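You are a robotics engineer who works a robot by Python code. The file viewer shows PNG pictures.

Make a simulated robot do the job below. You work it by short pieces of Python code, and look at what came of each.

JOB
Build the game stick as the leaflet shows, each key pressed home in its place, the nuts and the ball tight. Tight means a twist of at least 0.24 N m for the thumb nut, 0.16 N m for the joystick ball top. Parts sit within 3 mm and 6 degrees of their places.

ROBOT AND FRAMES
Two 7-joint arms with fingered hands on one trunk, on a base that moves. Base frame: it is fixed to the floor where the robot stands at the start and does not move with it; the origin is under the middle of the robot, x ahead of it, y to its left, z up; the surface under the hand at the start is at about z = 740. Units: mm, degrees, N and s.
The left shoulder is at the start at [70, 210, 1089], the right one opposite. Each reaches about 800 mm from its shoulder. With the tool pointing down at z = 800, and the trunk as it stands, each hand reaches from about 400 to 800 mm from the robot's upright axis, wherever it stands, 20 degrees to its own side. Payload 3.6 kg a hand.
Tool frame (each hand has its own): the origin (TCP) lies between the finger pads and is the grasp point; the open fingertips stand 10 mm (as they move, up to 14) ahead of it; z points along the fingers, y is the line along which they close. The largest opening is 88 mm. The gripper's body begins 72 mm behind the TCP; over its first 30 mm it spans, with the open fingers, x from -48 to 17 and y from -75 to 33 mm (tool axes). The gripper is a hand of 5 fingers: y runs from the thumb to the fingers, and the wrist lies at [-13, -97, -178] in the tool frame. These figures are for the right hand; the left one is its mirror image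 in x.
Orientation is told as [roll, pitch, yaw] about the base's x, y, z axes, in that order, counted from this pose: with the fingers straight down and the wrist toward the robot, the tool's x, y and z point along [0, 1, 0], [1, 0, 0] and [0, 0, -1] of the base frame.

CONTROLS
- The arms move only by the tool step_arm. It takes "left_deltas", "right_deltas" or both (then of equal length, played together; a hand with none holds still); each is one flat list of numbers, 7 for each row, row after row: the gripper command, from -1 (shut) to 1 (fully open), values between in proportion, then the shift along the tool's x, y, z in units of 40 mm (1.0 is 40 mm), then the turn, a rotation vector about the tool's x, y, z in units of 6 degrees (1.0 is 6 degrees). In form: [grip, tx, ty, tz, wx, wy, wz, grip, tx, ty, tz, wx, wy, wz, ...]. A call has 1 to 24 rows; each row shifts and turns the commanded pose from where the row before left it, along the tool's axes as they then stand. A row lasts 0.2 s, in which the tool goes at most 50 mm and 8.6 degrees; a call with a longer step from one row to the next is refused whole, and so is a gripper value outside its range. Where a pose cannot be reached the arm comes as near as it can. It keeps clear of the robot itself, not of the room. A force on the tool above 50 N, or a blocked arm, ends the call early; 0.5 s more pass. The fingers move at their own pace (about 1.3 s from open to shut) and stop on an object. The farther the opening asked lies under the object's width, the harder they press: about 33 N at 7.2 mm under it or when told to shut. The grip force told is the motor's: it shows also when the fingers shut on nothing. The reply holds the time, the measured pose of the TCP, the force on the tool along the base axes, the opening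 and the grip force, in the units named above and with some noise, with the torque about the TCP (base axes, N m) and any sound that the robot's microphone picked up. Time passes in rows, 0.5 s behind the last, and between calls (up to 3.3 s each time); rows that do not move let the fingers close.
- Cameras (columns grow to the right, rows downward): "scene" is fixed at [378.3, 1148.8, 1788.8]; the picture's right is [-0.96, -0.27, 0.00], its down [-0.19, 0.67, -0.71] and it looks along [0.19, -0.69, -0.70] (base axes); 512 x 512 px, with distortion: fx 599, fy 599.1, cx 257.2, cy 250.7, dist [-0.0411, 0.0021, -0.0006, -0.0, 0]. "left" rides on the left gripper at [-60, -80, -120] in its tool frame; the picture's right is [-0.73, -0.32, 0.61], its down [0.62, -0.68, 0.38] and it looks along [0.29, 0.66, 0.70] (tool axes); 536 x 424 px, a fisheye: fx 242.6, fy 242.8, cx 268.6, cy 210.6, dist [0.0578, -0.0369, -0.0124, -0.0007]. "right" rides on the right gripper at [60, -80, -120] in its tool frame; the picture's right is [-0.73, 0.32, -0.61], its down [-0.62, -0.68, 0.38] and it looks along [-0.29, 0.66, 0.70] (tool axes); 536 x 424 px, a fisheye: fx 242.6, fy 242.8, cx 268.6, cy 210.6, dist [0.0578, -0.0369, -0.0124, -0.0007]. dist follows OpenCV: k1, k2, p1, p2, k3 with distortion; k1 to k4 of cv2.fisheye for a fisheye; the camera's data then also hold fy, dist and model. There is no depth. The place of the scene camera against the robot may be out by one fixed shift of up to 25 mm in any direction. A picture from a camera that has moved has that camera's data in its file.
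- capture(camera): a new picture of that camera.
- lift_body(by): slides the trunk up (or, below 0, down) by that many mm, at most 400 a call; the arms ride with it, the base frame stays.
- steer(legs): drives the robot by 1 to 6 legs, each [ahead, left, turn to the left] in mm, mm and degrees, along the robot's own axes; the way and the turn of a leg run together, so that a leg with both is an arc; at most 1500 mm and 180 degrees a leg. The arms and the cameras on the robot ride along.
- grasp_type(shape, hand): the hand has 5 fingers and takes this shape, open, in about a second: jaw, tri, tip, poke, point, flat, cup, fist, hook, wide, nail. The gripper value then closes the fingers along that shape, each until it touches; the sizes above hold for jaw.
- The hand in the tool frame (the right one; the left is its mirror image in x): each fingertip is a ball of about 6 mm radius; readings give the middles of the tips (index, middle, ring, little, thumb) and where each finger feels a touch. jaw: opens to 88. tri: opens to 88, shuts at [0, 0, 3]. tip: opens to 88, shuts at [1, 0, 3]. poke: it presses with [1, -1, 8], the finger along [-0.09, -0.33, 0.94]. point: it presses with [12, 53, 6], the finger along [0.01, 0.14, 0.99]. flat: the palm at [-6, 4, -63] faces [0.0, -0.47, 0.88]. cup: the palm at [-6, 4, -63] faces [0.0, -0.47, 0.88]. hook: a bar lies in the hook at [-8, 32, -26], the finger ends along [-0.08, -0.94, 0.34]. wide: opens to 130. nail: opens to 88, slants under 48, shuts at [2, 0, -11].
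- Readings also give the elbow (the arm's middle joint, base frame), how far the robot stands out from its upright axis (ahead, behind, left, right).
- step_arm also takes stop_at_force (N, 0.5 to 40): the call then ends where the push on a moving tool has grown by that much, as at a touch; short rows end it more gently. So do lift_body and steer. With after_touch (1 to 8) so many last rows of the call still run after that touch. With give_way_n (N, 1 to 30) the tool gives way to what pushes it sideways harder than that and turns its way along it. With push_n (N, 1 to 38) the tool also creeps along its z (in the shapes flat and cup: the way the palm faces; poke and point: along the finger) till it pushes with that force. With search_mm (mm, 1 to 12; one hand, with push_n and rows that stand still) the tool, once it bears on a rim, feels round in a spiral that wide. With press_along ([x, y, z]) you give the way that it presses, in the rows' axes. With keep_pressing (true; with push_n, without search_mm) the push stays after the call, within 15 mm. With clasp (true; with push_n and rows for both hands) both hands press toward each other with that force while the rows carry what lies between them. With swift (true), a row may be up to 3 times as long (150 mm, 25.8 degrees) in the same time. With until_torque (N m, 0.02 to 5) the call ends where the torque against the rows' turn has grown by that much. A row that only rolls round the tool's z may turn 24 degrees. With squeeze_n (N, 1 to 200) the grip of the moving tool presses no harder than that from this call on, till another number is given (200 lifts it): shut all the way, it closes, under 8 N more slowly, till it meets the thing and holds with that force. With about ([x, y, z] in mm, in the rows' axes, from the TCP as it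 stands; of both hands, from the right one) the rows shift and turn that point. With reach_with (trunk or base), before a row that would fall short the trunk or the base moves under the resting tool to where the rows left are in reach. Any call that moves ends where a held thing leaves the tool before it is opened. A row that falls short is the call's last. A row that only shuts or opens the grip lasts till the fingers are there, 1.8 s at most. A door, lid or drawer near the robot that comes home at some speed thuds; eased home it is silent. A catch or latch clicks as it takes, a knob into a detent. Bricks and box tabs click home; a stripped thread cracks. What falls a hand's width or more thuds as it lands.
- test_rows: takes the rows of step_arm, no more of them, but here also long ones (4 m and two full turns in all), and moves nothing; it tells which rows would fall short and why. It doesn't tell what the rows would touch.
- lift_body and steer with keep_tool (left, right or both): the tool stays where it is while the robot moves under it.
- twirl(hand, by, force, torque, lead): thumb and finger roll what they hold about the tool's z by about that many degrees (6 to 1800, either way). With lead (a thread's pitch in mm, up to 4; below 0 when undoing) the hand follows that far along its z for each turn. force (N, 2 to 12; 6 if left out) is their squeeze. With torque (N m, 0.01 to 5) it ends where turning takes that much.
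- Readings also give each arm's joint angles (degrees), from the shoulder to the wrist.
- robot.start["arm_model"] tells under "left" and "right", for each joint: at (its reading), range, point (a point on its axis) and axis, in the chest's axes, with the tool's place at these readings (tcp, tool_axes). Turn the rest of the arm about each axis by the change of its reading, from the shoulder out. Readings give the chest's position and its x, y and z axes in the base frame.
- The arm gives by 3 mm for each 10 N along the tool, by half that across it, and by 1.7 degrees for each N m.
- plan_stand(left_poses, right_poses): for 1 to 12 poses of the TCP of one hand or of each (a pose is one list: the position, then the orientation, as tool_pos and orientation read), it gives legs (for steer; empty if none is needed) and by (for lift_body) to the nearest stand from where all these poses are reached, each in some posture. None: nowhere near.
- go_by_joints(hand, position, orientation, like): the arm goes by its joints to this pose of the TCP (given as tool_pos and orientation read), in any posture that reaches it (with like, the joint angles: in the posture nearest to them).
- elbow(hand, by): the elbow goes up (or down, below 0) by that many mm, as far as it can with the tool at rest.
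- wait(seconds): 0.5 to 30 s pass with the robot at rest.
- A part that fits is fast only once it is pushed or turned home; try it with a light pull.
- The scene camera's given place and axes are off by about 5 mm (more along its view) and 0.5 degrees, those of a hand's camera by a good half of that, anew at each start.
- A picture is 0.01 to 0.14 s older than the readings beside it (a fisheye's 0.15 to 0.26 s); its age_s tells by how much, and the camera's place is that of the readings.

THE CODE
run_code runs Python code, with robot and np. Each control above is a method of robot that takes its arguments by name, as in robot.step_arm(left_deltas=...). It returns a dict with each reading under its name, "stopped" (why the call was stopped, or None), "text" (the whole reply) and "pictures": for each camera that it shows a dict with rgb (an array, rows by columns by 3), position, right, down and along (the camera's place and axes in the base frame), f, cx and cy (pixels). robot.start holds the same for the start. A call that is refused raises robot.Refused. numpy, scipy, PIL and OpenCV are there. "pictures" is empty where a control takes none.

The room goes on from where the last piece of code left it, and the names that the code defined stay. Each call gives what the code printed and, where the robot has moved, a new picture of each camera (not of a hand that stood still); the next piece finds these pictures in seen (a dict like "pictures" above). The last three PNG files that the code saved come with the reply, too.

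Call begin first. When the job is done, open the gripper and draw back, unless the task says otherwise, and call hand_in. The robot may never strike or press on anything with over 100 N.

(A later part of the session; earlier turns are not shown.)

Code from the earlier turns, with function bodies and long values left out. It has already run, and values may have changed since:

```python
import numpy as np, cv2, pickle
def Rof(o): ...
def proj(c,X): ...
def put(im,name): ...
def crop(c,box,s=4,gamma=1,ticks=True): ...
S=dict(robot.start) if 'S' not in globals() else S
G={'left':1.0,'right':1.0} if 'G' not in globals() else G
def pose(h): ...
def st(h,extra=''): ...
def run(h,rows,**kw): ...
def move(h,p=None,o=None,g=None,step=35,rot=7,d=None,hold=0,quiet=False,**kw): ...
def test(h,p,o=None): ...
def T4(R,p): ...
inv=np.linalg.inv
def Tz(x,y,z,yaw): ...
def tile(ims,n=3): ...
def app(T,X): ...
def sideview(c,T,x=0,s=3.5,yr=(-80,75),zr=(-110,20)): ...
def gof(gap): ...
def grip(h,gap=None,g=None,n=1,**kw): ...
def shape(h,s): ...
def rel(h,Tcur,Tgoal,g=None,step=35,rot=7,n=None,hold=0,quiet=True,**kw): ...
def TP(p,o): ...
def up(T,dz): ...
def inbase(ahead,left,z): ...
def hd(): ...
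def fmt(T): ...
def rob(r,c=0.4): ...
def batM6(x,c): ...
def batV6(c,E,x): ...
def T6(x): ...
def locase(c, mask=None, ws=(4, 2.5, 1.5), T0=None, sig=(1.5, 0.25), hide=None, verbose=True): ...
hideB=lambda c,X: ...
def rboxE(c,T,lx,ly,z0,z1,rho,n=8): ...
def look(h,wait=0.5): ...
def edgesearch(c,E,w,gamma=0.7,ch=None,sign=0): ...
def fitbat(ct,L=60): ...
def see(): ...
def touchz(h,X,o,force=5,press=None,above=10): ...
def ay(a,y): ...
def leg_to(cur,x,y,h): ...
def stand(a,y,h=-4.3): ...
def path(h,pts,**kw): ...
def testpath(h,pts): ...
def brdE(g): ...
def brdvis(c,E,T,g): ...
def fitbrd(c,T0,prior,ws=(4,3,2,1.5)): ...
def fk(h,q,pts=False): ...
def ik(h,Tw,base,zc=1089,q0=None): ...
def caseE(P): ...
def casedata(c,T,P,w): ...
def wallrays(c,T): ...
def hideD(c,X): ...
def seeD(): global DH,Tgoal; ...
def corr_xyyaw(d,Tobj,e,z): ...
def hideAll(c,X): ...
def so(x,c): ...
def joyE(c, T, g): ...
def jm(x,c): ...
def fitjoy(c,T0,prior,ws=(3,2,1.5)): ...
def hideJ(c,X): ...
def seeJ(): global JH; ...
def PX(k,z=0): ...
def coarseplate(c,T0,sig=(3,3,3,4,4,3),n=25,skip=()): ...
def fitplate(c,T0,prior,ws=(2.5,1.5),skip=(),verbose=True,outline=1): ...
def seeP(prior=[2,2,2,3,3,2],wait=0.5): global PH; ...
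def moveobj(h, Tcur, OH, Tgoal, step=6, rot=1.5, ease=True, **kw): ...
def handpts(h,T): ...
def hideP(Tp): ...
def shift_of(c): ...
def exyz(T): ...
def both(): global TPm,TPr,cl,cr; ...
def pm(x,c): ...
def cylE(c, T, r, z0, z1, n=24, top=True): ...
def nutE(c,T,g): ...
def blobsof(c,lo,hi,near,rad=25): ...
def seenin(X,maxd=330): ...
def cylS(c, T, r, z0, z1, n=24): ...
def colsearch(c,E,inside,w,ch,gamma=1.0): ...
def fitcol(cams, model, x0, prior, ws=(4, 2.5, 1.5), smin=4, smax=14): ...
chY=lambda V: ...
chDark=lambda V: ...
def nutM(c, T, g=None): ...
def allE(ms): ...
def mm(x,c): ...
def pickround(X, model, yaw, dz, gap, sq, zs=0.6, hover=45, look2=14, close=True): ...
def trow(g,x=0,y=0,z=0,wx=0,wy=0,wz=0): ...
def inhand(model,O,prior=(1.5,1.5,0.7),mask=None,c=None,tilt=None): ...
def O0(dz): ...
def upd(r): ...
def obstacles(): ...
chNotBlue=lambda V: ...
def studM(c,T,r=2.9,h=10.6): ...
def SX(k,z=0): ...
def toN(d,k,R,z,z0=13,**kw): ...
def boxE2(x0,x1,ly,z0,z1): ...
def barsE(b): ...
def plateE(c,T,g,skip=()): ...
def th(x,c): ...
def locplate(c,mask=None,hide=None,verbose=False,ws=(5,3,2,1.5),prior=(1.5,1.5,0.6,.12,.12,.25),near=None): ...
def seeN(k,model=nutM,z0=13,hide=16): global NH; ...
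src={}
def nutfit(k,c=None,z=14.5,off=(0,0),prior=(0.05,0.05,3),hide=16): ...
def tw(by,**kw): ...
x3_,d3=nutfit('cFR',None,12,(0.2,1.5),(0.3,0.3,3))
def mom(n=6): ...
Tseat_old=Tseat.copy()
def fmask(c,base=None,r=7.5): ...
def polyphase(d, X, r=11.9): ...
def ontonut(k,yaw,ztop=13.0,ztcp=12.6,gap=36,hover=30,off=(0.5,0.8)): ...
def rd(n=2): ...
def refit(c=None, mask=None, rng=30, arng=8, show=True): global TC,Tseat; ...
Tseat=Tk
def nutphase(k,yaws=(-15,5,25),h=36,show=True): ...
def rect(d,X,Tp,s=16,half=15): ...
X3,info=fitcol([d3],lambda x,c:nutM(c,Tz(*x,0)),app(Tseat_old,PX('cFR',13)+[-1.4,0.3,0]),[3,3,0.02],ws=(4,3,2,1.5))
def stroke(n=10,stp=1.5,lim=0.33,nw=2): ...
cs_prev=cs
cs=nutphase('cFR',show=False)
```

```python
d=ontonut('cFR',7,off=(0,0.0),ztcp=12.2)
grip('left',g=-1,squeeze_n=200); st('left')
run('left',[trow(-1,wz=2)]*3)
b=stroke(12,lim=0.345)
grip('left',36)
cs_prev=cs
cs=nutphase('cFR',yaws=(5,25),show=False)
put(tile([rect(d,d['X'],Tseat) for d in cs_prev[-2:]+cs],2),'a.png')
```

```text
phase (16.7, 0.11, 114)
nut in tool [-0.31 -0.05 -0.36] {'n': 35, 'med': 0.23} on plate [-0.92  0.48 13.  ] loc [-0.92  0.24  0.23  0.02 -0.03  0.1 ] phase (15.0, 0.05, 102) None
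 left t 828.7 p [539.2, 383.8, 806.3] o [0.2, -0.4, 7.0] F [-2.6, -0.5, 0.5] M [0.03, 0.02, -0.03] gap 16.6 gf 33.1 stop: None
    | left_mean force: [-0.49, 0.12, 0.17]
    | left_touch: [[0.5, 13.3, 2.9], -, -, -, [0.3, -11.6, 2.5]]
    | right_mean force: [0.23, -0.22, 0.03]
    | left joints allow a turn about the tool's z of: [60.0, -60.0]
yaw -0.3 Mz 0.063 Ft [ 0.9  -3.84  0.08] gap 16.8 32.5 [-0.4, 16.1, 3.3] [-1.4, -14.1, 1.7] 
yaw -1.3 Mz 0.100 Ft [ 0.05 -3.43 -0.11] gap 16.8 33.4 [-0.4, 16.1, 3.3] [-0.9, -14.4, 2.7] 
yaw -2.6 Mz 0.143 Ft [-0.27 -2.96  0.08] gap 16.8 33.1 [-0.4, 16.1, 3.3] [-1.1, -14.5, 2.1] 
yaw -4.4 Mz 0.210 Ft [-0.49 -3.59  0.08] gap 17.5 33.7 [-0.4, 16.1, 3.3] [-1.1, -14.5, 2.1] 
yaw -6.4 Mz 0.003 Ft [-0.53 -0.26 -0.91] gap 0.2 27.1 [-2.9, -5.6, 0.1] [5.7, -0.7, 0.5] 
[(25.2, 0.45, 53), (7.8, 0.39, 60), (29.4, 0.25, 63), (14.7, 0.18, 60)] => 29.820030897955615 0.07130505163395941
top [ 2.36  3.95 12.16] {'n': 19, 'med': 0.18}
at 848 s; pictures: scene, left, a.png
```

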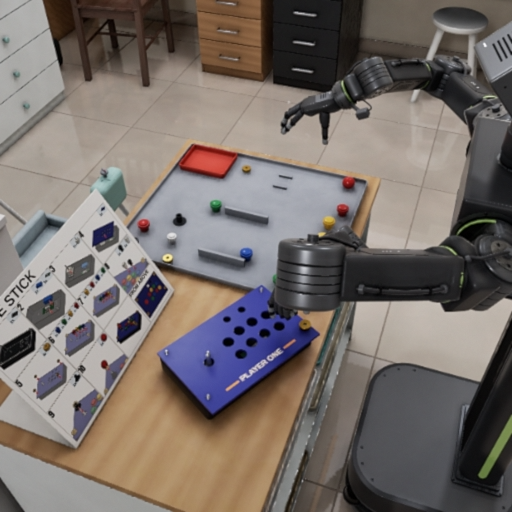

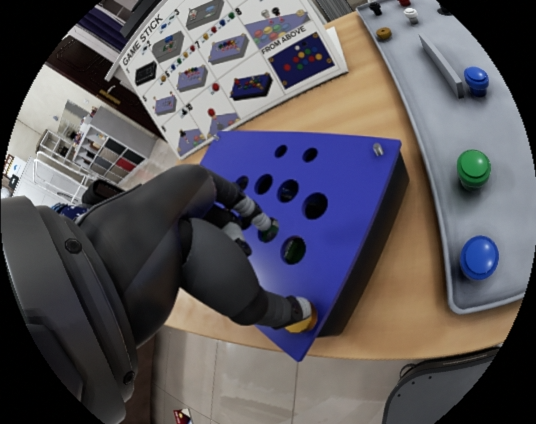

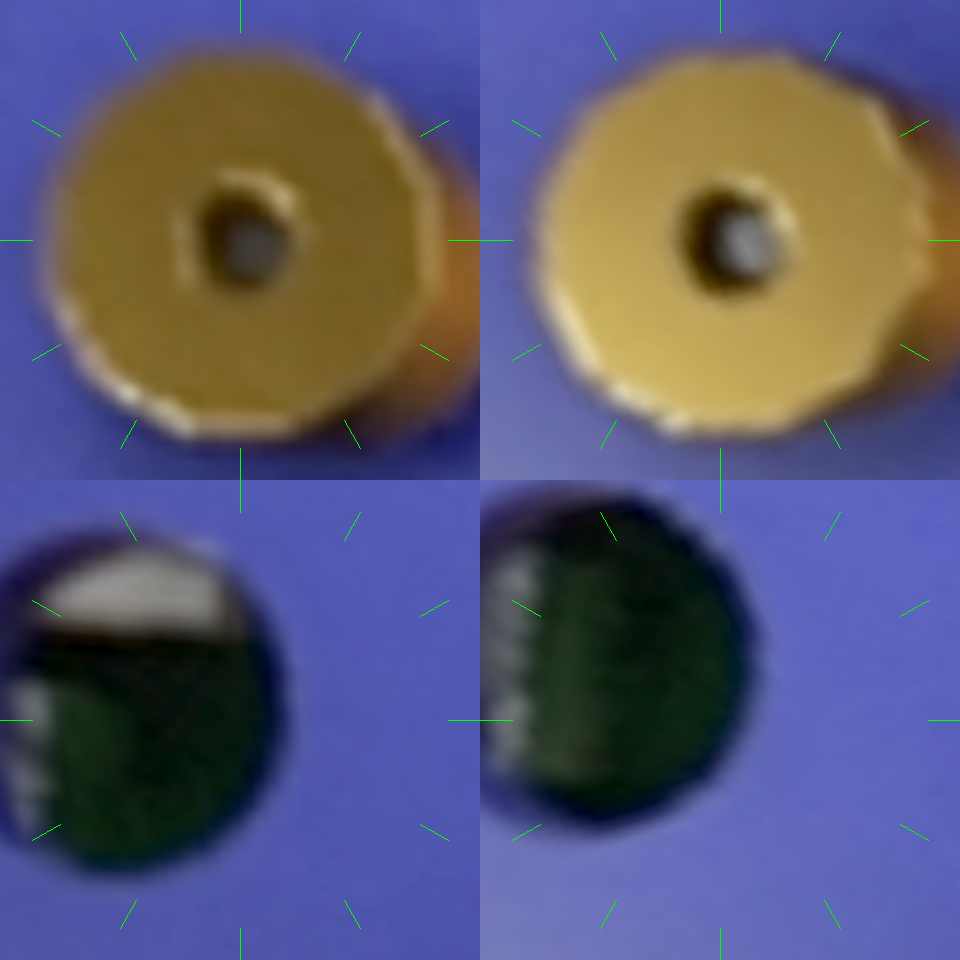

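```python
move('left',d=[0,0,50],quiet=True)
move('left',SX('b2',100),[0,0,-20],quiet=True)
Tseat=Tseat@Tz(-25,0,0,-6)
d=refit(rng=40,arng=10)
print('shift from the first place',Tseat[:3,3]-Tseat_old[:3,3])
print([app(Tseat,[x,y,0]) for x,y in ((-78,-136),(-78,136),(78,136),(78,-136))])
```

```text
locplate [-0.   -0.    0.21 -0.   -0.    0.  ] 346 0.15
plate [629.58 456.99 795.  ] -33.15972839940897 coarse [  6. -20.  -1.] 0.07149224459818916
shift from the first place [-51.2  -13.58   0.  ]
[array([489.9, 385.8, 795. ]), array([638.67, 613.51, 795.  ]), array([769.27, 528.18, 795.  ]), array([620.49, 300.48, 795.  ])]
at 852 s; pictures: scene, left, b.png
```

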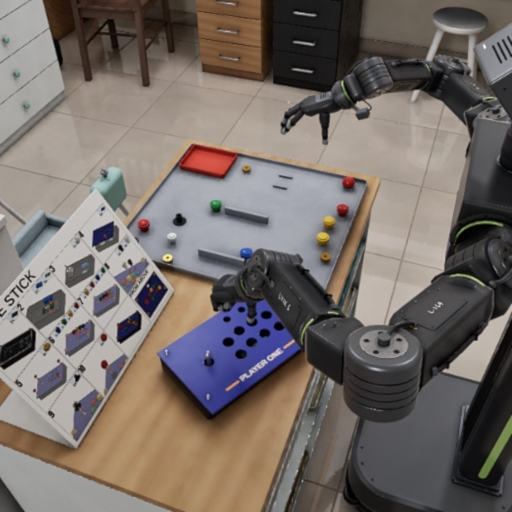

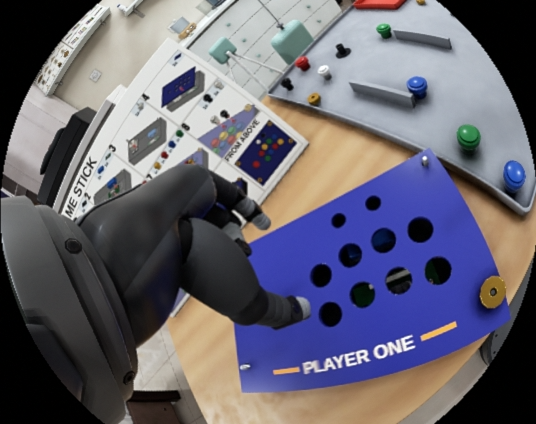

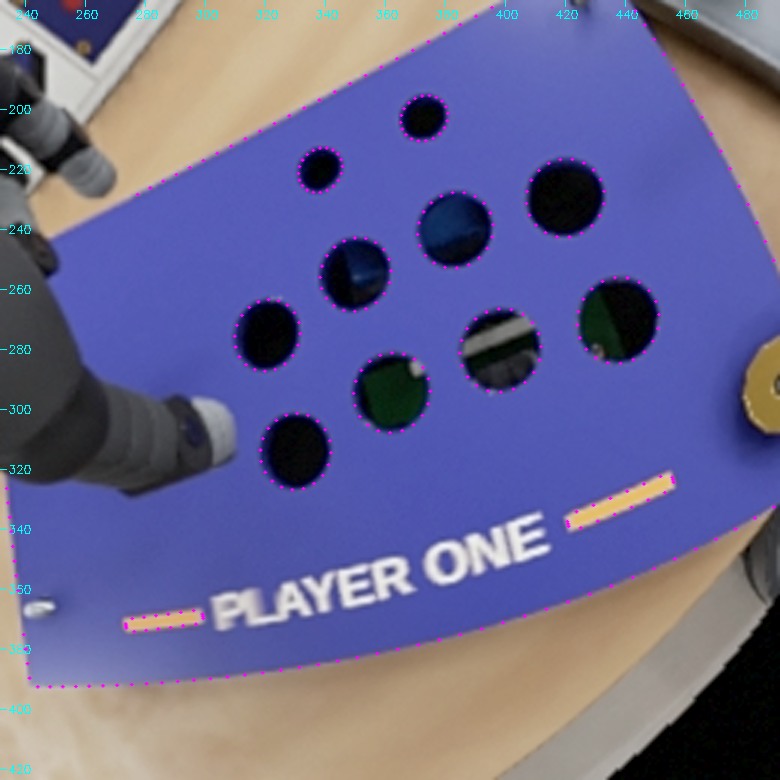

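```python
move('left',SX('cFR',60),[0,0,-8],quiet=True)
d=ontonut('cFR',-8,off=(0,0.0),ztcp=12.6)
grip('left',g=-1,squeeze_n=14); st('left')
p0=pose('left')[0]; goal=app(Tseat_old,PX('cFR',0))+[4,0,0]; dv=goal-p0; dv[2]=0; print(dv)
for i in range(6):
    r=move('left',d=dv/6,step=3,quiet=True,stop_at_force=14)
    print(S['left_tool_pos'],np.array(S['left_contact_force'])@pose('left')[1],S['left_finger_gap'],S['left_fingertips'][0],S['left_fingertips'][4])
    if r['stopped'] or S['left_finger_gap']<17 or abs(S['left_fingertips'][0][0]+S['left_fingertips'][4][0])>7: break
```

```text
phase (4.6, 0.14, 114)
nut in tool [-24.91 -32.4   48.96] {'n': 41, 'med': 0.31} on plate [-0.84 -0.46 13.  ] loc [ 0.05  0.38 -0.78 -0.02  0.04 -0.02] phase (8.2, 0.06, 114) None
 left t 859.7 p [538.4, 406.7, 856.0] o [-0.2, 0.7, -11.0] F [0.7, -0.5, 0.2] M [0.01, -0.01, -0.01] gap 0.1 gf 14.0 stop: None
    | left_mean force: [-0.02, 0.01, -0.2]
    | right_mean force: [0.05, -0.06, -0.2]
    | left joints allow a turn about the tool's z of: [220.0, 0.0]
[ 38.3  -30.03   0.  ]
[546.3, 401.4, 856.7] [-0.05 -0.8   0.51] 0.1 [-2.6, -5.1, 1.0] [6.3, 1.9, 0.2]
at 861 s; pictures: scene, left
```

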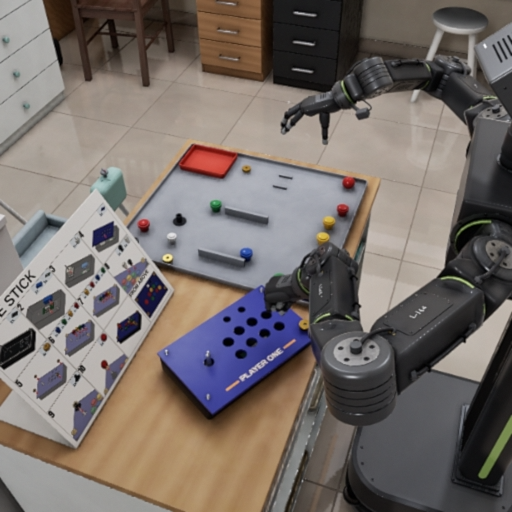

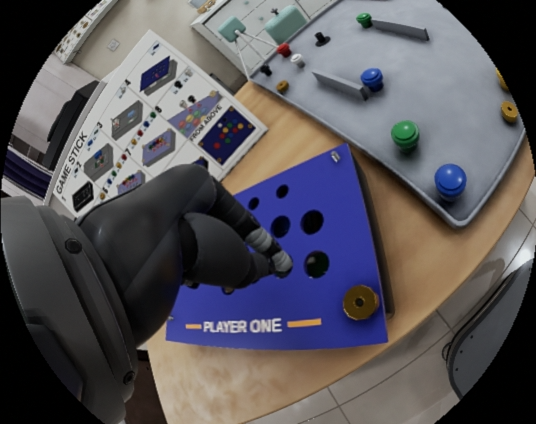

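```python
exec(src['stand']) if False else None
print(src['stand']); print(src['ik'][:900])
move('left',d=[20,10,30],g=gof(36),quiet=True)
stand(55,240)
st('left')
R=Rof([0,0,-8]); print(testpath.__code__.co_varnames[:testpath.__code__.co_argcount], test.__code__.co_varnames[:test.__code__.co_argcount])
```

```text
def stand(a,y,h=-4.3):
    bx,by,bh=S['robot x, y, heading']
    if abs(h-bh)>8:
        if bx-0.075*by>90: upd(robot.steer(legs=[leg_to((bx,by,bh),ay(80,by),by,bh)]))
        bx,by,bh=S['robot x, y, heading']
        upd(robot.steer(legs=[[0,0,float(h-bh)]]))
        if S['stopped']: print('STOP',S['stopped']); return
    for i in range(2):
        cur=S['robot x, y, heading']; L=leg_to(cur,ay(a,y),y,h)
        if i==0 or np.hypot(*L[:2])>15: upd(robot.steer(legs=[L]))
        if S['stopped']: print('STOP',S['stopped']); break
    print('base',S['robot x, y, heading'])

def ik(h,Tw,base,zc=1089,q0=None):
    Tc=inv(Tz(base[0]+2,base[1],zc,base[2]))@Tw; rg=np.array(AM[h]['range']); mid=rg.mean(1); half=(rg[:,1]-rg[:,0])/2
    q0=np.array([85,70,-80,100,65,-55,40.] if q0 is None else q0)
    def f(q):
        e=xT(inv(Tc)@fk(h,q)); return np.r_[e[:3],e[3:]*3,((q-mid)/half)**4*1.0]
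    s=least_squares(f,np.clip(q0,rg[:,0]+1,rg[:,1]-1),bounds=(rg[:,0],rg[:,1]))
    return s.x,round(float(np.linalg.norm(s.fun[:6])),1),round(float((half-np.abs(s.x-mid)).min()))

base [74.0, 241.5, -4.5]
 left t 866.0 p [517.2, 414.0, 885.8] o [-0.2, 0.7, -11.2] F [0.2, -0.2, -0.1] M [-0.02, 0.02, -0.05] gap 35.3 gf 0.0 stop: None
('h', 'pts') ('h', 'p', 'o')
at 866 s; pictures: scene, right, left
```

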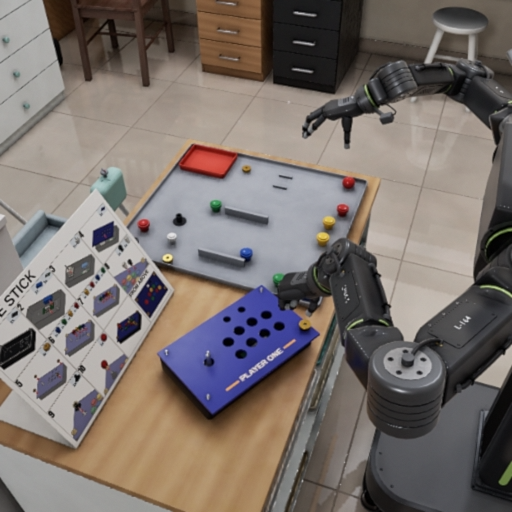

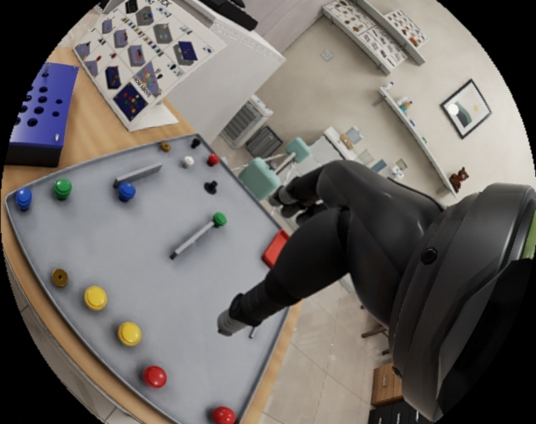

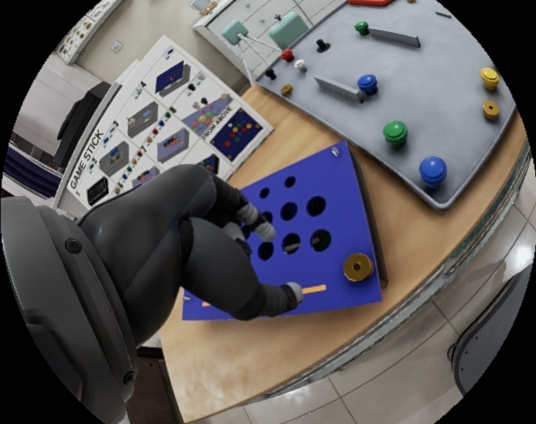

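```python
open('lib26.py','a').write('''
def go(p,o=None,h='left',tol=4,**kw):
    kw.setdefault('quiet',True); r=move(h,p,o,**kw)
    e=np.linalg.norm(np.array(S[h+'_tool_pos'])-np.array(p,float))
    if r['stopped'] or e>tol: raise Exception('did not arrive: %.1f mm, %s'%(e,r['stopped']))
    return r
def chk(r):
    if r['stopped']: raise Exception('stopped: '+r['stopped'])
    return r
def ontonut(k,yaw,ztop=13.0,ztcp=12.6,gap=36,hover=30,off=(0,0)):
    R=Rof([0,0,yaw]); X=SX(k,ztop); O=R@np.array([off[0],off[1],0])
    go(SX(k,hover),R,g=gof(gap),hold=2)
    for h in (ztcp+5,ztcp):
        c=look('left'); d=locplate(c,fmask(c),[(X,16)])
        X,info=fitcol([d],lambda x,c:nutM(c,Tz(*x,0)),X,[3,3,0.02],ws=(4,3,2,1.5))
        if info['n']<20 or info['med']>0.6: raise Exception('bad fit %s'%info)
        if h>ztcp: ph=polyphase(d,X)
        chk(rel('left',d['T'],T4(R,np.array([X[0],X[1],SX(k,h)[2]])-O),step=5,stop_at_force=3))
    c=look('left'); d=locplate(c,fmask(c),[(X,16)])
    X,info=fitcol([d],lambda x,c:nutM(c,Tz(*x,0)),X,[3,3,0.02],ws=(3,2,1.5)); o=app(inv(d['T']),X)
    print('nut in tool',o,info,'on plate',app(inv(Tseat),X)-PX(k),'loc',d['x'],'phase',ph,polyphase(d,X),S.get('left_touch'))
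    e=o[:2]-off
    if np.hypot(*e)>4: raise Exception('off')
    if 0.4<np.hypot(*e): run('left',[trow(G['left'],e[0],e[1],0)])
    d['X']=X; return d
''');exec(open('lib26.py').read())
d=refit(rng=8,arng=2,show=False)
go(SX('cFR',60),[0,0,-8])
d=ontonut('cFR',-8)
grip('left',g=-1,squeeze_n=14); st('left')
p0=pose('left')[0]; goal=app(Tseat_old,PX('cFR',0))+[4,0,0]; dv=goal-p0; dv[2]=0; print(dv)
for i in range(6):
    r=move('left',d=dv/6,step=3,quiet=True,stop_at_force=14)
    print(S['left_tool_pos'],np.array(S['left_contact_force'])@pose('left')[1],S['left_finger_gap'],S['left_fingertips'][0],S['left_fingertips'][4])
    if r['stopped'] or S['left_finger_gap']<17 or abs(S['left_fingertips'][0][0]+S['left_fingertips'][4][0])>7: break
```

```text
locplate [-0.02  0.   -0.09 -0.    0.    0.02] 230 0.15
plate [630.34 457.24 795.  ] -33.14502903973589 coarse [ 2.    0.   -0.67] 0.07329611175469691
nut in tool [-0.37 -0.25 -1.25] {'n': 35, 'med': 0.25} on plate [-0.8   0.12 13.  ] loc [-0.95 -0.58 -0.2  -0.    0.01  0.02] phase (21.0, 0.13, 114) (8.3, 0.14, 76) None
 left t 874.1 p [503.3, 390.4, 807.3] o [0.4, 0.2, -7.7] F [2.1, 3.0, 1.2] M [0.03, -0.08, 0.17] gap 16.0 gf 14.3 stop: None
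    | left_mean force: [0.94, 0.63, -0.11]
    | left_touch: [[-3.4, 11.8, 3.5], -, -, -, [-1.3, -11.8, 2.5]]
    | right_mean force: [-0.03, 0.14, -0.13]
    | left joints allow a turn about the tool's z of: [50.0, -80.0]
[ 73.4  -13.73   0.  ]
[510.9, 387.6, 806.8] [-0.12 -9.69 -1.4 ] 15.2 [-2.1, 8.5, 3.0] [-0.7, -23.3, 3.4]
at 876 s; pictures: scene, left
```

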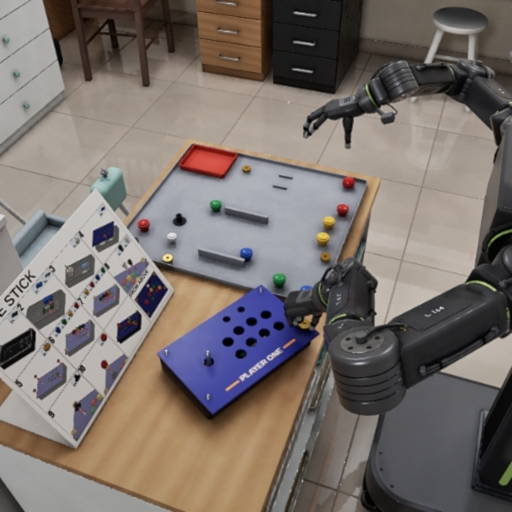

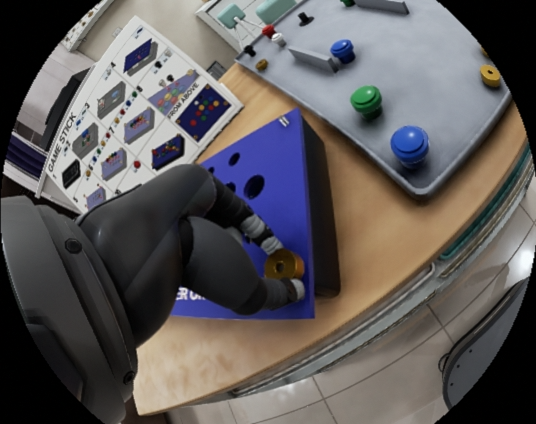

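```python
move('left',p0+[1,0,0],step=3); print(S['left_fingertips'])
grip('left',30); st('left'); print(S['left_fingertips'])
if np.linalg.norm(S['left_contact_force'])<3:
    move('left',d=[0,0,60],step=10,stop_at_force=4)
    shape('left','jaw'); grip('left',20); print(S['left_fingertips'])
    for X in (-150,-100):
        print(test('left',app(Tseat,[X,-75,-2]),[0,0,-30]))
```

```text
left t 876.8 p [509.1, 389.7, 806.3] o [0.2, 0.2, -8.0] F [-2.9, -0.7, 1.8] M [0.0, 0.01, -0.05] gap 14.6 gf 13.9 stop: None
    | left_touch: [[-1.3, 7.9, 2.9], -, -, -, [-1.0, -15.9, 3.0]]
    | left joints allow a turn about the tool's z of: [50.0, -90.0]
[[0.8, 11.1, 2.9], [6.7, -2.1, -49.2], [20.7, -3.9, -55.3], [30.9, -3.9, -59.9], [-1.7, -20.1, 2.3]]
 left t 878.5 p [508.1, 390.0, 806.8] o [0.3, 0.1, -7.9] F [0.1, 0.6, -0.3] M [0.01, 0.03, -0.01] gap 29.9 gf 0.0 stop: None
    | left_mean force: [-0.88, -0.28, -0.21]
    | right_mean force: [0.07, -0.23, 0.15]
    | left joints allow a turn about the tool's z of: [50.0, -90.0]
[[0.3, 21.2, 3.8], [7.4, -3.4, -40.5], [20.4, -5.6, -47.2], [30.2, -7.0, -52.3], [-0.4, -23.4, 2.9]]
 left t 881.5 p [507.9, 389.4, 868.7] o [0.2, 0.1, -7.9] F [-0.8, -0.6, -0.2] M [0.0, -0.01, -0.02] gap 30.0 gf 0.0 stop: None
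    | left joints allow a turn about the tool's z of: [180.0, -100.0]
[[-4.6, 16.3, 2.6], [8.9, 15.9, 3.1], [23.5, 16.6, 0.0], [35.8, 18.5, -10.6], [0.5, -16.8, 3.5]]
every row is in reach
left fingertips at the last pose, as now bent (base frame): [[475.0, 465.0, 789.0], [482.0, 477.0, 789.0], [490.0, 489.0, 791.0], [498.0, 499.0, 801.0], [449.0, 486.0, 788.0]]
every row is in reach
left fingertips at the last pose, as now bent (base frame): [[517.0, 437.0, 789.0], [524.0, 450.0, 789.0], [532.0, 461.0, 792.0], [540.0, 472.0, 802.0], [491.0, 458.0, 789.0]]
at 884 s; pictures: scene, left
```

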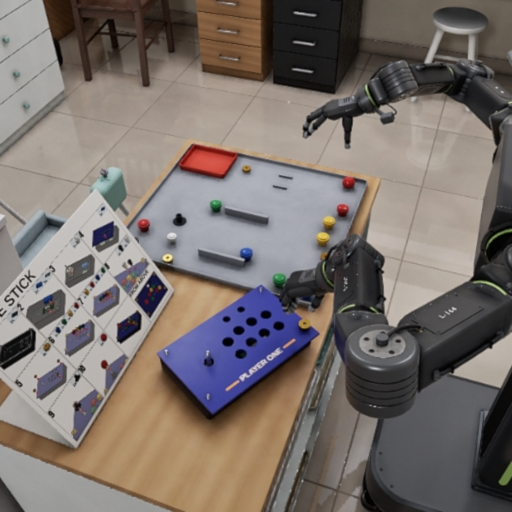

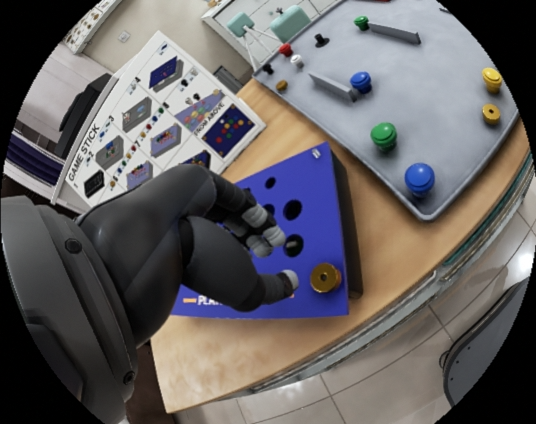

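```python
d=refit(rng=8,arng=2,show=False)
R=Rof([0,0,-27])
go(app(Tseat,[-140,-88,50]),R,squeeze_n=200)
go(app(Tseat,[-140,-88,-2]),R,step=10,stop_at_force=4)
u=np.array([np.cos(np.radians(-10)),np.sin(np.radians(-10)),0])
for i in range(5):
    r=move('left',d=u*10,step=4,quiet=True,stop_at_force=25)
    print(S['left_tool_pos'],S['left_contact_force'],S['left_finger_gap'],S.get('left_touch'))
    if r['stopped']: break
d=refit(rng=24,arng=8)
```

```text
locplate [ 0.03  0.03 -0.03  0.    0.   -0.01] 160 0.16
plate [630.41 457.14 795.  ] -32.850971896090094 coarse [ 0. -2.  0.] 0.04930432765580759
[473.7, 458.3, 793.4] [-1.6, 0.7, 0.0] 18.9 [None, [8.9, 32.4, -2.2], None, None, None]
[482.8, 458.4, 794.7] [-9.7, 3.2, 4.5] 17.8 [[-5.8, 25.1, -1.4], [9.2, 27.0, -1.9], None, None, None]
[489.4, 455.5, 798.0] [-17.9, 7.8, 15.8] 18.7 [[-5.5, 17.7, 2.8], [9.1, 20.5, 1.6], [20.0, 21.1, 2.5], None, None]
[495.5, 454.1, 799.2] [-24.3, 6.8, 17.4] 18.2 [[-5.9, 19.3, 4.0], [8.0, 20.5, 3.7], None, None, None]
[506.0, 450.4, 800.0] [-26.4, 3.6, 18.9] 19.4 [[-4.8, 21.7, 5.1], [9.2, 22.8, 3.7], None, None, None]
locplate [ 0.29  0.06 -0.08  0.    0.01 -0.23] 156 0.21
plate [648.09 453.69 795.  ] -30.02286313173513 coarse [12.    9.    5.33] 0.09792485676903899
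at 895 s; pictures: scene, right, left, b.png
```

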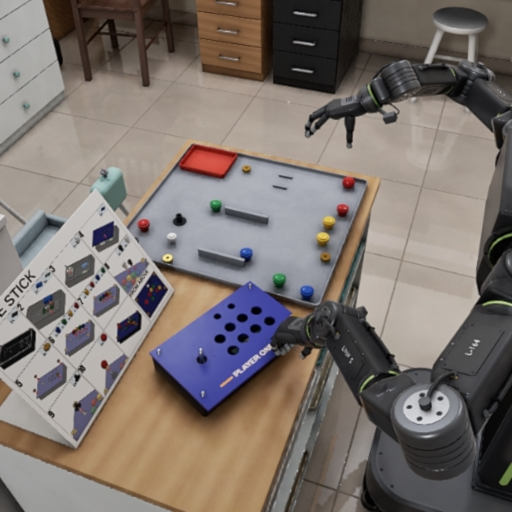

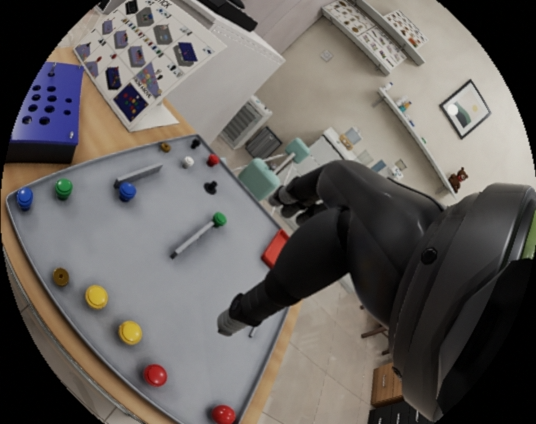

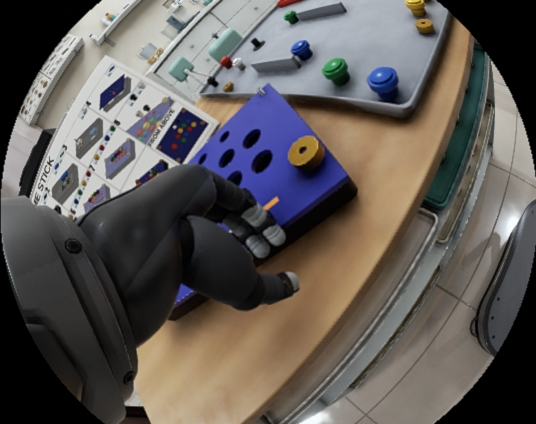

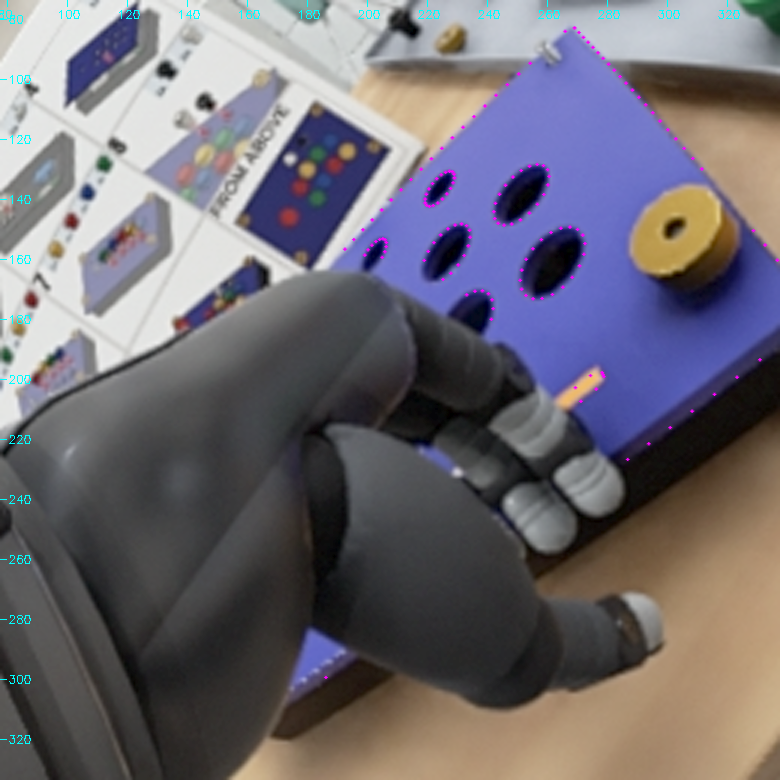

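```python
move('left',d=-u*25,step=6); move('left',d=[0,0,70],quiet=True)
shape('left','tip'); grip('left',24)
go(app(Tseat,[0,-110,75]),[0,0,-28])
d=refit(rng=8,arng=3,show=False)
R=Rof([0,0,-28])
go(app(Tseat,[25,-154,45]),R)
go(app(Tseat,[25,-154,-3]),R,step=10,stop_at_force=4)
u=np.array([np.cos(np.radians(48)),np.sin(np.radians(48)),0])
for i in range(4):
    r=move('left',d=u*10,step=4,quiet=True,stop_at_force=20)
    print(S['left_tool_pos'],S['left_contact_force'],S['left_finger_gap'],S.get('left_touch'))
    if r['stopped'] or abs(S['left_contact_force'][2])>10: break
d=refit(rng=32,arng=8)
```

```text
left t 896.9 p [490.8, 455.6, 796.5] o [0.6, -0.4, -26.8] F [-1.2, 3.8, 8.7] M [-0.07, -0.34, 0.12] gap 18.9 gf 0.0 stop: None
    | left_touch: [-, [10.2, 38.6, 0.7], -, -, -]
    | left joints allow a turn about the tool's z of: [210.0, -100.0]
locplate [-0.    0.01  0.   -0.    0.   -0.  ] 232 0.11
plate [649.29 453.2  795.  ] -30.175821300932032 coarse [2. 0. 0.] 0.07936765539154207
[600.9, 312.8, 791.9] [-2.7, -3.6, 0.1] 23.8 [[4.0, 18.9, 5.1], None, None, None, [4.6, -19.6, 3.0]]
[605.2, 316.5, 792.7] [-7.2, -10.3, 0.0] 25.5 [[3.5, 19.6, 6.8], None, None, None, [4.2, -18.6, 2.3]]
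[612.1, 323.3, 792.9] [-5.8, -11.6, 0.5] 24.4 [[5.1, 18.6, 7.4], None, None, None, [4.6, -18.7, 2.5]]
[617.8, 330.7, 796.1] [-7.7, -13.4, 4.0] 19.6 [[1.9, 10.5, 5.7], None, None, None, [1.5, -12.0, 2.6]]
locplate [-0.    0.01  0.29  0.01 -0.01  0.01] 151 0.12
plate [658.38 471.83 795.  ] -27.46227313181091 coarse [ 0. 19.  2.] 0.1322515878395162
at 912 s; pictures: scene, right, left, b.png
```

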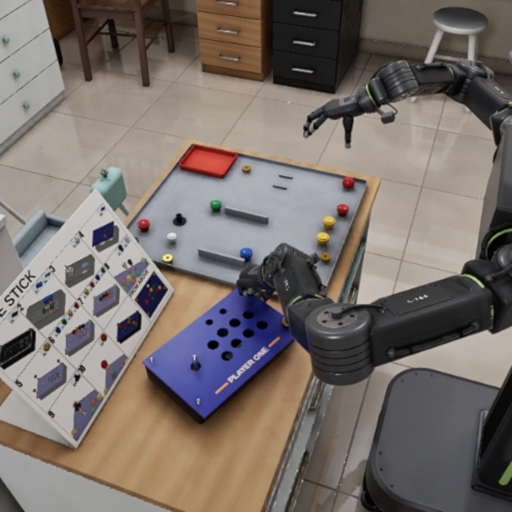

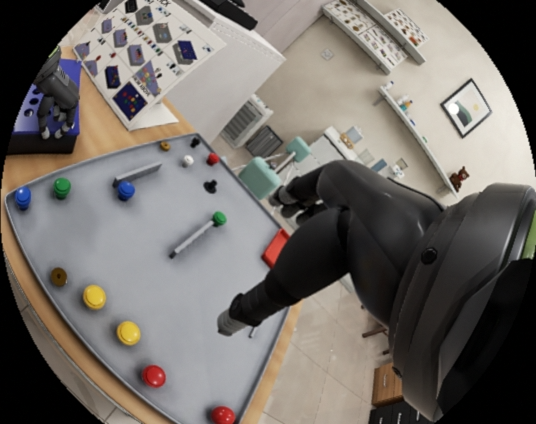

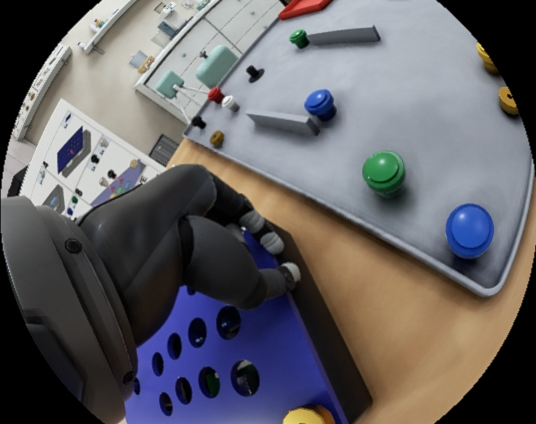

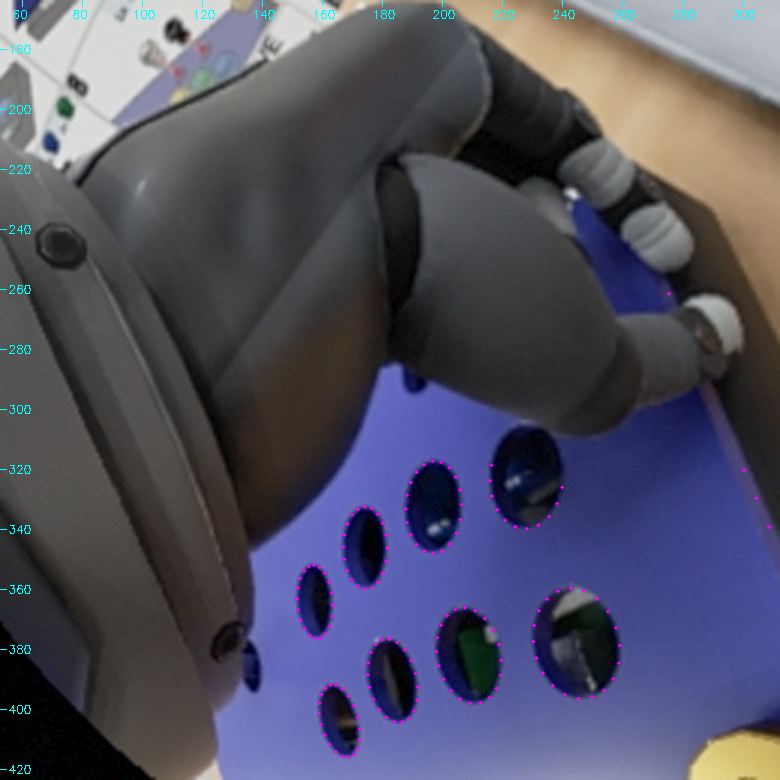

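```python
move('left',d=-u*14,step=6); move('left',d=[0,0,70],quiet=True)
go(app(Tseat,[-20,-80,75]),[0,0,-10],g=gof(36))
d=refit(rng=8,arng=3,show=False)
go(SX('cFR',60),[0,0,20])
d=ontonut('cFR',20)
grip('left',g=-1,squeeze_n=12); st('left'); grip('left',g=-1,n=2); st('left')
r=run('left',[trow(-1,wz=5)]*5,until_torque=0.2); st('left')
for i in range(6): rd(1)
if S['left_finger_gap']>14: grip('left',34)
```

```text
left t 913.5 p [611.7, 325.4, 791.8] o [0.2, -0.3, -27.5] F [-0.6, 0.7, 0.6] M [-0.01, 0.0, -0.02] gap 21.1 gf 0.0 stop: None
    | left joints allow a turn about the tool's z of: [20.0, -130.0]
locplate [ 0.    0.    0.15 -0.   -0.   -0.  ] 244 0.15
plate [659.   471.59 795.  ] -27.582834270149572 coarse [2. 0. 0.] 0.06703222889531943
nut in tool [-0.63 -0.38 -0.31] {'n': 36, 'med': 0.32} on plate [-0.41 -0.14 13.  ] loc [-0.47 -0.81 -0.05  0.    0.    0.04] phase (16.5, 0.11, 114) (15.4, 0.05, 114) None
 left t 924.4 p [539.1, 392.7, 807.3] o [0.4, -0.4, 20.2] F [1.0, 2.8, -0.3] M [-0.02, -0.02, 0.0] gap 17.9 gf 12.2 stop: None
    | left_mean force: [0.05, 1.14, 0.0]
    | left_touch: [[-0.8, 11.1, 3.9], -, -, -, [-1.2, -12.9, 0.9]]
    | right_mean force: [0.09, 0.01, 0.17]
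    | left joints allow a turn about the tool's z of: [60.0, -80.0]
 left t 925.1 p [539.1, 392.8, 807.3] o [0.4, -0.4, 20.2] F [0.7, 2.5, 0.0] M [0.04, -0.02, 0.02] gap 17.9 gf 11.4 stop: None
    | left_mean force: [0.52, 2.45, 0.23]
    | left_touch: [[-1.1, 11.5, 2.8], -, -, -, [-0.8, -13.5, 1.7]]
    | right_mean force: [-0.04, 0.35, -0.17]
    | left joints allow a turn about the tool's z of: [60.0, -80.0]
 left t 926.8 p [539.3, 392.0, 807.2] o [0.5, -0.3, -4.7] F [1.1, 0.7, 0.8] M [0.0, -0.06, 0.08] gap 17.5 gf 12.0 stop: None
    | left_touch: [[0.3, 12.2, 3.9], -, -, -, [-1.6, -11.2, 1.8]]
    | left joints allow a turn about the tool's z of: [40.0, -100.0]
yaw -4.7 M [-0.01 -0.01  0.07] F [1.3  0.2  0.52] gap 17.3 gf 12.3 tips [[0.2, 14.8, 3.8], [6.7, -1.8, -50.1], [-2.7, -16.5, 1.6]]
yaw -4.7 M [ 0.01 -0.03  0.15] F [1.43 0.68 0.69] gap 17.2 gf 12.1 tips [[-1.1, 16.0, 3.9], [6.7, -1.8, -50.1], [-2.2, -16.7, 2.5]]
yaw -4.6 M [-0.01 -0.03  0.1 ] F [0.75 1.11 0.65] gap 17.2 gf 12.5 tips [[-1.8, 14.9, 3.3], [6.7, -1.8, -50.1], [-2.2, -16.7, 2.5]]
yaw -4.6 M [ 0.02 -0.03  0.17] F [1.36 0.71 0.56] gap 17.3 gf 12.4 tips [[-1.8, 14.9, 3.3], [6.7, -1.8, -50.1], [-2.2, -16.7, 2.5]]
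yaw -4.6 M [ 0.02 -0.02  0.15] F [0.96 0.75 0.85] gap 17.3 gf 12.1 tips [[-1.8, 14.9, 3.3], [6.7, -1.8, -50.1], [-2.2, -16.7, 2.5]]
yaw -4.6 M [-0.02  0.03  0.17] F [1.61 0.37 0.62] gap 17.3 gf 11.7 tips [[-1.8, 14.9, 3.3], [6.7, -1.8, -50.1], [-2.2, -16.7, 2.5]]
at 931 s; pictures: scene, left
```

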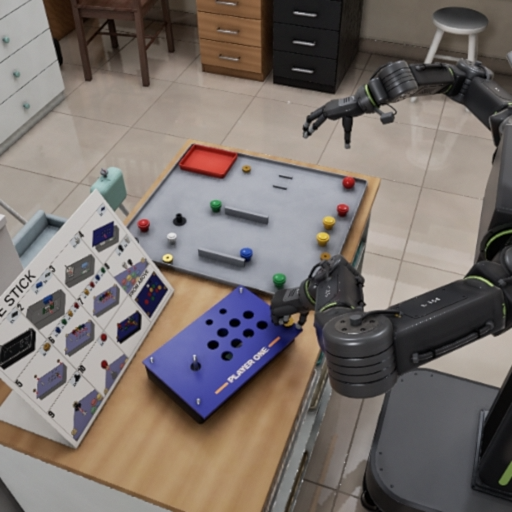

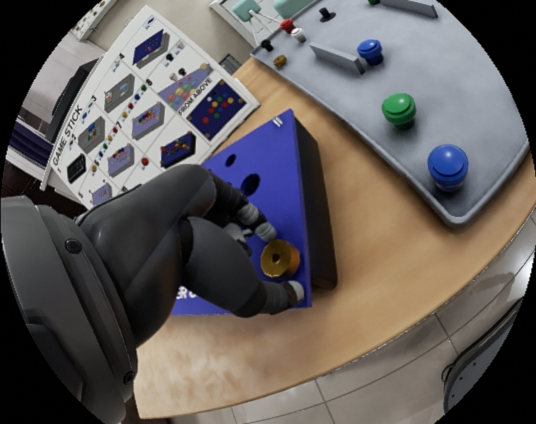

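```python
open('lib26.py','a').write('''
def stroke(n=10,stp=1.5,lim=0.33,nw=2):
    best=0; g=G['left']; out=[]
    for i in range(n):
        r=run('left',[trow(g,wz=stp)]); m0=r['left_moment'][2]
        M,F,s=mom(nw); mz=(m0+nw*M[2])/(nw+1); Ft=F@pose('left')[1]; tp=S['left_fingertips']; out.append(mz)
        print('yaw %.1f Mz %.3f Ft'%(S['left_orientation'][2],mz),Ft,'z',S['left_tool_pos'][2],'gap',S['left_finger_gap'],S['left_gripper_force'],tp[0],tp[4],[t and t[2] for t in S.get('left_touch',[]) or []],r['stopped'] or '')
        best=max(best,mz)
        if r['stopped'] or mz>lim or mz<best-0.08 or abs(Ft[0])>7 or abs(tp[0][0]+tp[4][0])>8: break
    return out
def held():
    tp=np.array(S['left_fingertips']); return tp[0,1]-tp[4,1]>26.5 and abs(tp[4,0])<5 and abs(tp[0,0])<5
''');exec(open('lib26.py').read())
d=ontonut('cFR',9,ztcp=12,gap=32)
r=move('left',d=[0,0,-4],step=0.7,stop_at_force=2); print(S['left_fingertips'])
```

```text
nut in tool [-0.53 -0.45 -1.02] {'n': 34, 'med': 0.29} on plate [-1.12 -0.19 13.  ] loc [-1.12 -0.09  0.14  0.02 -0.02  0.08] phase (19.2, 0.07, 109) (11.5, 0.19, 77) None
 left t 937.9 p [537.9, 391.7, 806.4] o [-0.4, -0.2, 8.8] F [0.0, 0.2, -0.4] M [-0.03, -0.01, -0.04] gap 31.3 gf 0.0 stop: stopped in row 4 (left hand): the force on the tool changed by as much as was asked; the commanded pose now lies on the row's line, as far along as the tool got
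    | left joints allow a turn about the tool's z of: [60.0, -90.0]
    | stopped in row 4 (left hand): the force on the tool changed by as much as was asked; the commanded pose now lies on the row's line, as far along as the tool got
[[-0.1, 21.0, 2.4], [7.2, -2.8, -39.1], [21.2, -6.1, -46.4], [30.3, -7.3, -53.0], [0.2, -22.2, 2.6]]
at 938 s; pictures: scene, left
```

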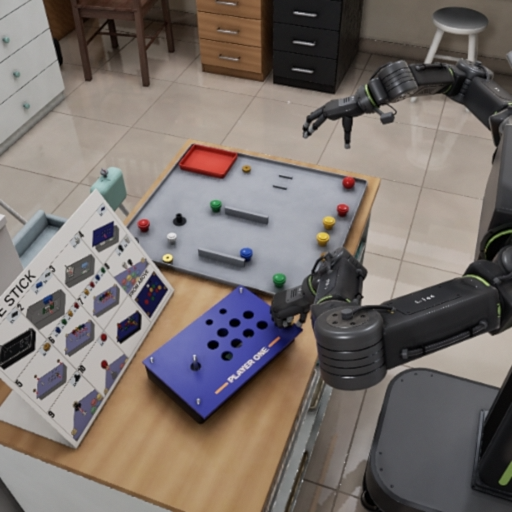

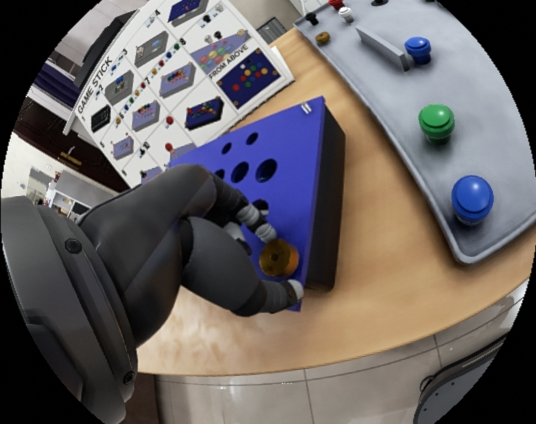

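```python
grip('left',14,squeeze_n=200); st('left')
out=stroke(14,stp=2,lim=0.335,nw=1)
print(held())
c=look('left',0); put(crop(c,(230,210,330,310),7,0.7),'a.png')
```

```text
left t 939.4 p [538.0, 391.5, 806.4] o [-0.4, -0.2, 8.8] F [0.4, -0.3, 0.2] M [0.01, -0.05, 0.01] gap 14.4 gf 9.3 stop: None
    | left_mean force: [0.58, -0.2, -0.12]
    | left_touch: [[-0.3, 13.0, 3.5], -, -, -, [-0.1, -11.7, 1.5]]
    | right_mean force: [0.01, -0.04, 0.03]
    | left joints allow a turn about the tool's z of: [60.0, -90.0]
yaw 6.9 Mz -0.010 Ft [-0.17  1.29 -1.51] z 806.1 gap 16.3 7.4 [-0.1, 13.1, 2.9] [0.1, -12.4, 1.9] [2.8, None, None, None, 1.7] 
yaw 4.7 Mz 0.010 Ft [0.23 0.86 0.42] z 806.8 gap 13.2 0.8 [0.2, 14.3, 3.8] [0.3, -14.2, 2.8] [4.2, None, None, None, 2.5] 
yaw 2.8 Mz -0.005 Ft [-0.16  0.94 -0.78] z 805.3 gap 16.0 7.2 [-0.6, 13.6, 2.9] [0.0, -12.9, 1.9] [5.0, None, None, None, 2.1] 
yaw 1.0 Mz -0.010 Ft [ 0.48  1.07 -0.2 ] z 805.3 gap 16.4 8.6 [0.2, 13.8, 3.9] [0.0, -12.9, 1.9] [5.7, None, None, None, 1.6] 
yaw -1.0 Mz 0.035 Ft [-0.63  1.29 -1.54] z 806.0 gap 14.0 3.8 [0.3, 13.6, 2.6] [-1.6, -12.2, 2.8] [3.9, None, None, None, 2.6] 
yaw -3.0 Mz 0.035 Ft [ 0.5   0.81 -1.39] z 806.0 gap 14.1 2.0 [-0.7, 12.7, 4.0] [-0.6, -13.5, 2.1] [6.1, None, None, None, 1.5] 
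yaw -4.9 Mz 0.010 Ft [-0.38  1.25 -0.28] z 806.2 gap 15.9 3.1 [0.1, 13.8, 3.9] [-1.1, -14.1, 2.8] [4.5, None, None, None, 1.1] 
yaw -6.9 Mz 0.035 Ft [ 0.32  0.84 -0.45] z 806.2 gap 14.2 2.1 [0.4, 13.5, 4.1] [0.8, -13.2, 1.8] [3.7, None, None, None, 1.9] 
yaw -9.1 Mz 0.005 Ft [ 0.93  1.15 -1.25] z 806.1 gap 14.2 1.7 [0.4, 14.7, 3.3] [-1.3, -12.8, 2.3] [4.8, None, None, None, 1.4] 
yaw -11.2 Mz 0.010 Ft [ 1.84  0.66 -2.48] z 806.2 gap 13.6 0.8 [0.4, 14.7, 3.3] [0.3, -14.2, 3.4] [5.6, None, None, None, 3.3] 
yaw -13.0 Mz 0.015 Ft [ 3.63  0.5  -1.64] z 806.5 gap 13.4 2.7 [-0.1, 12.6, 2.9] [0.8, -12.4, 2.4] [4.2, None, None, None, 1.9] 
yaw -15.0 Mz 0.005 Ft [ 2.69  0.31 -0.13] z 806.6 gap 14.7 4.9 [0.3, 12.7, 2.8] [-0.2, -12.3, 2.0] [3.0, None, None, None, 3.0] 
yaw -17.2 Mz 0.010 Ft [ 2.16  1.27 -0.49] z 807.0 gap 12.7 0.7 [-0.4, 13.5, 4.7] [0.6, -13.9, 2.3] [3.9, None, None, None, 1.9] 
yaw -19.0 Mz -0.015 Ft [ 1.04  1.15 -1.71] z 808.0 gap 8.9 0.6 [-0.4, 13.5, 4.7] [0.3, -14.4, 3.0] [7.7, None, None, None, 2.4] 
True
at 959 s; pictures: scene, left, a.png
```

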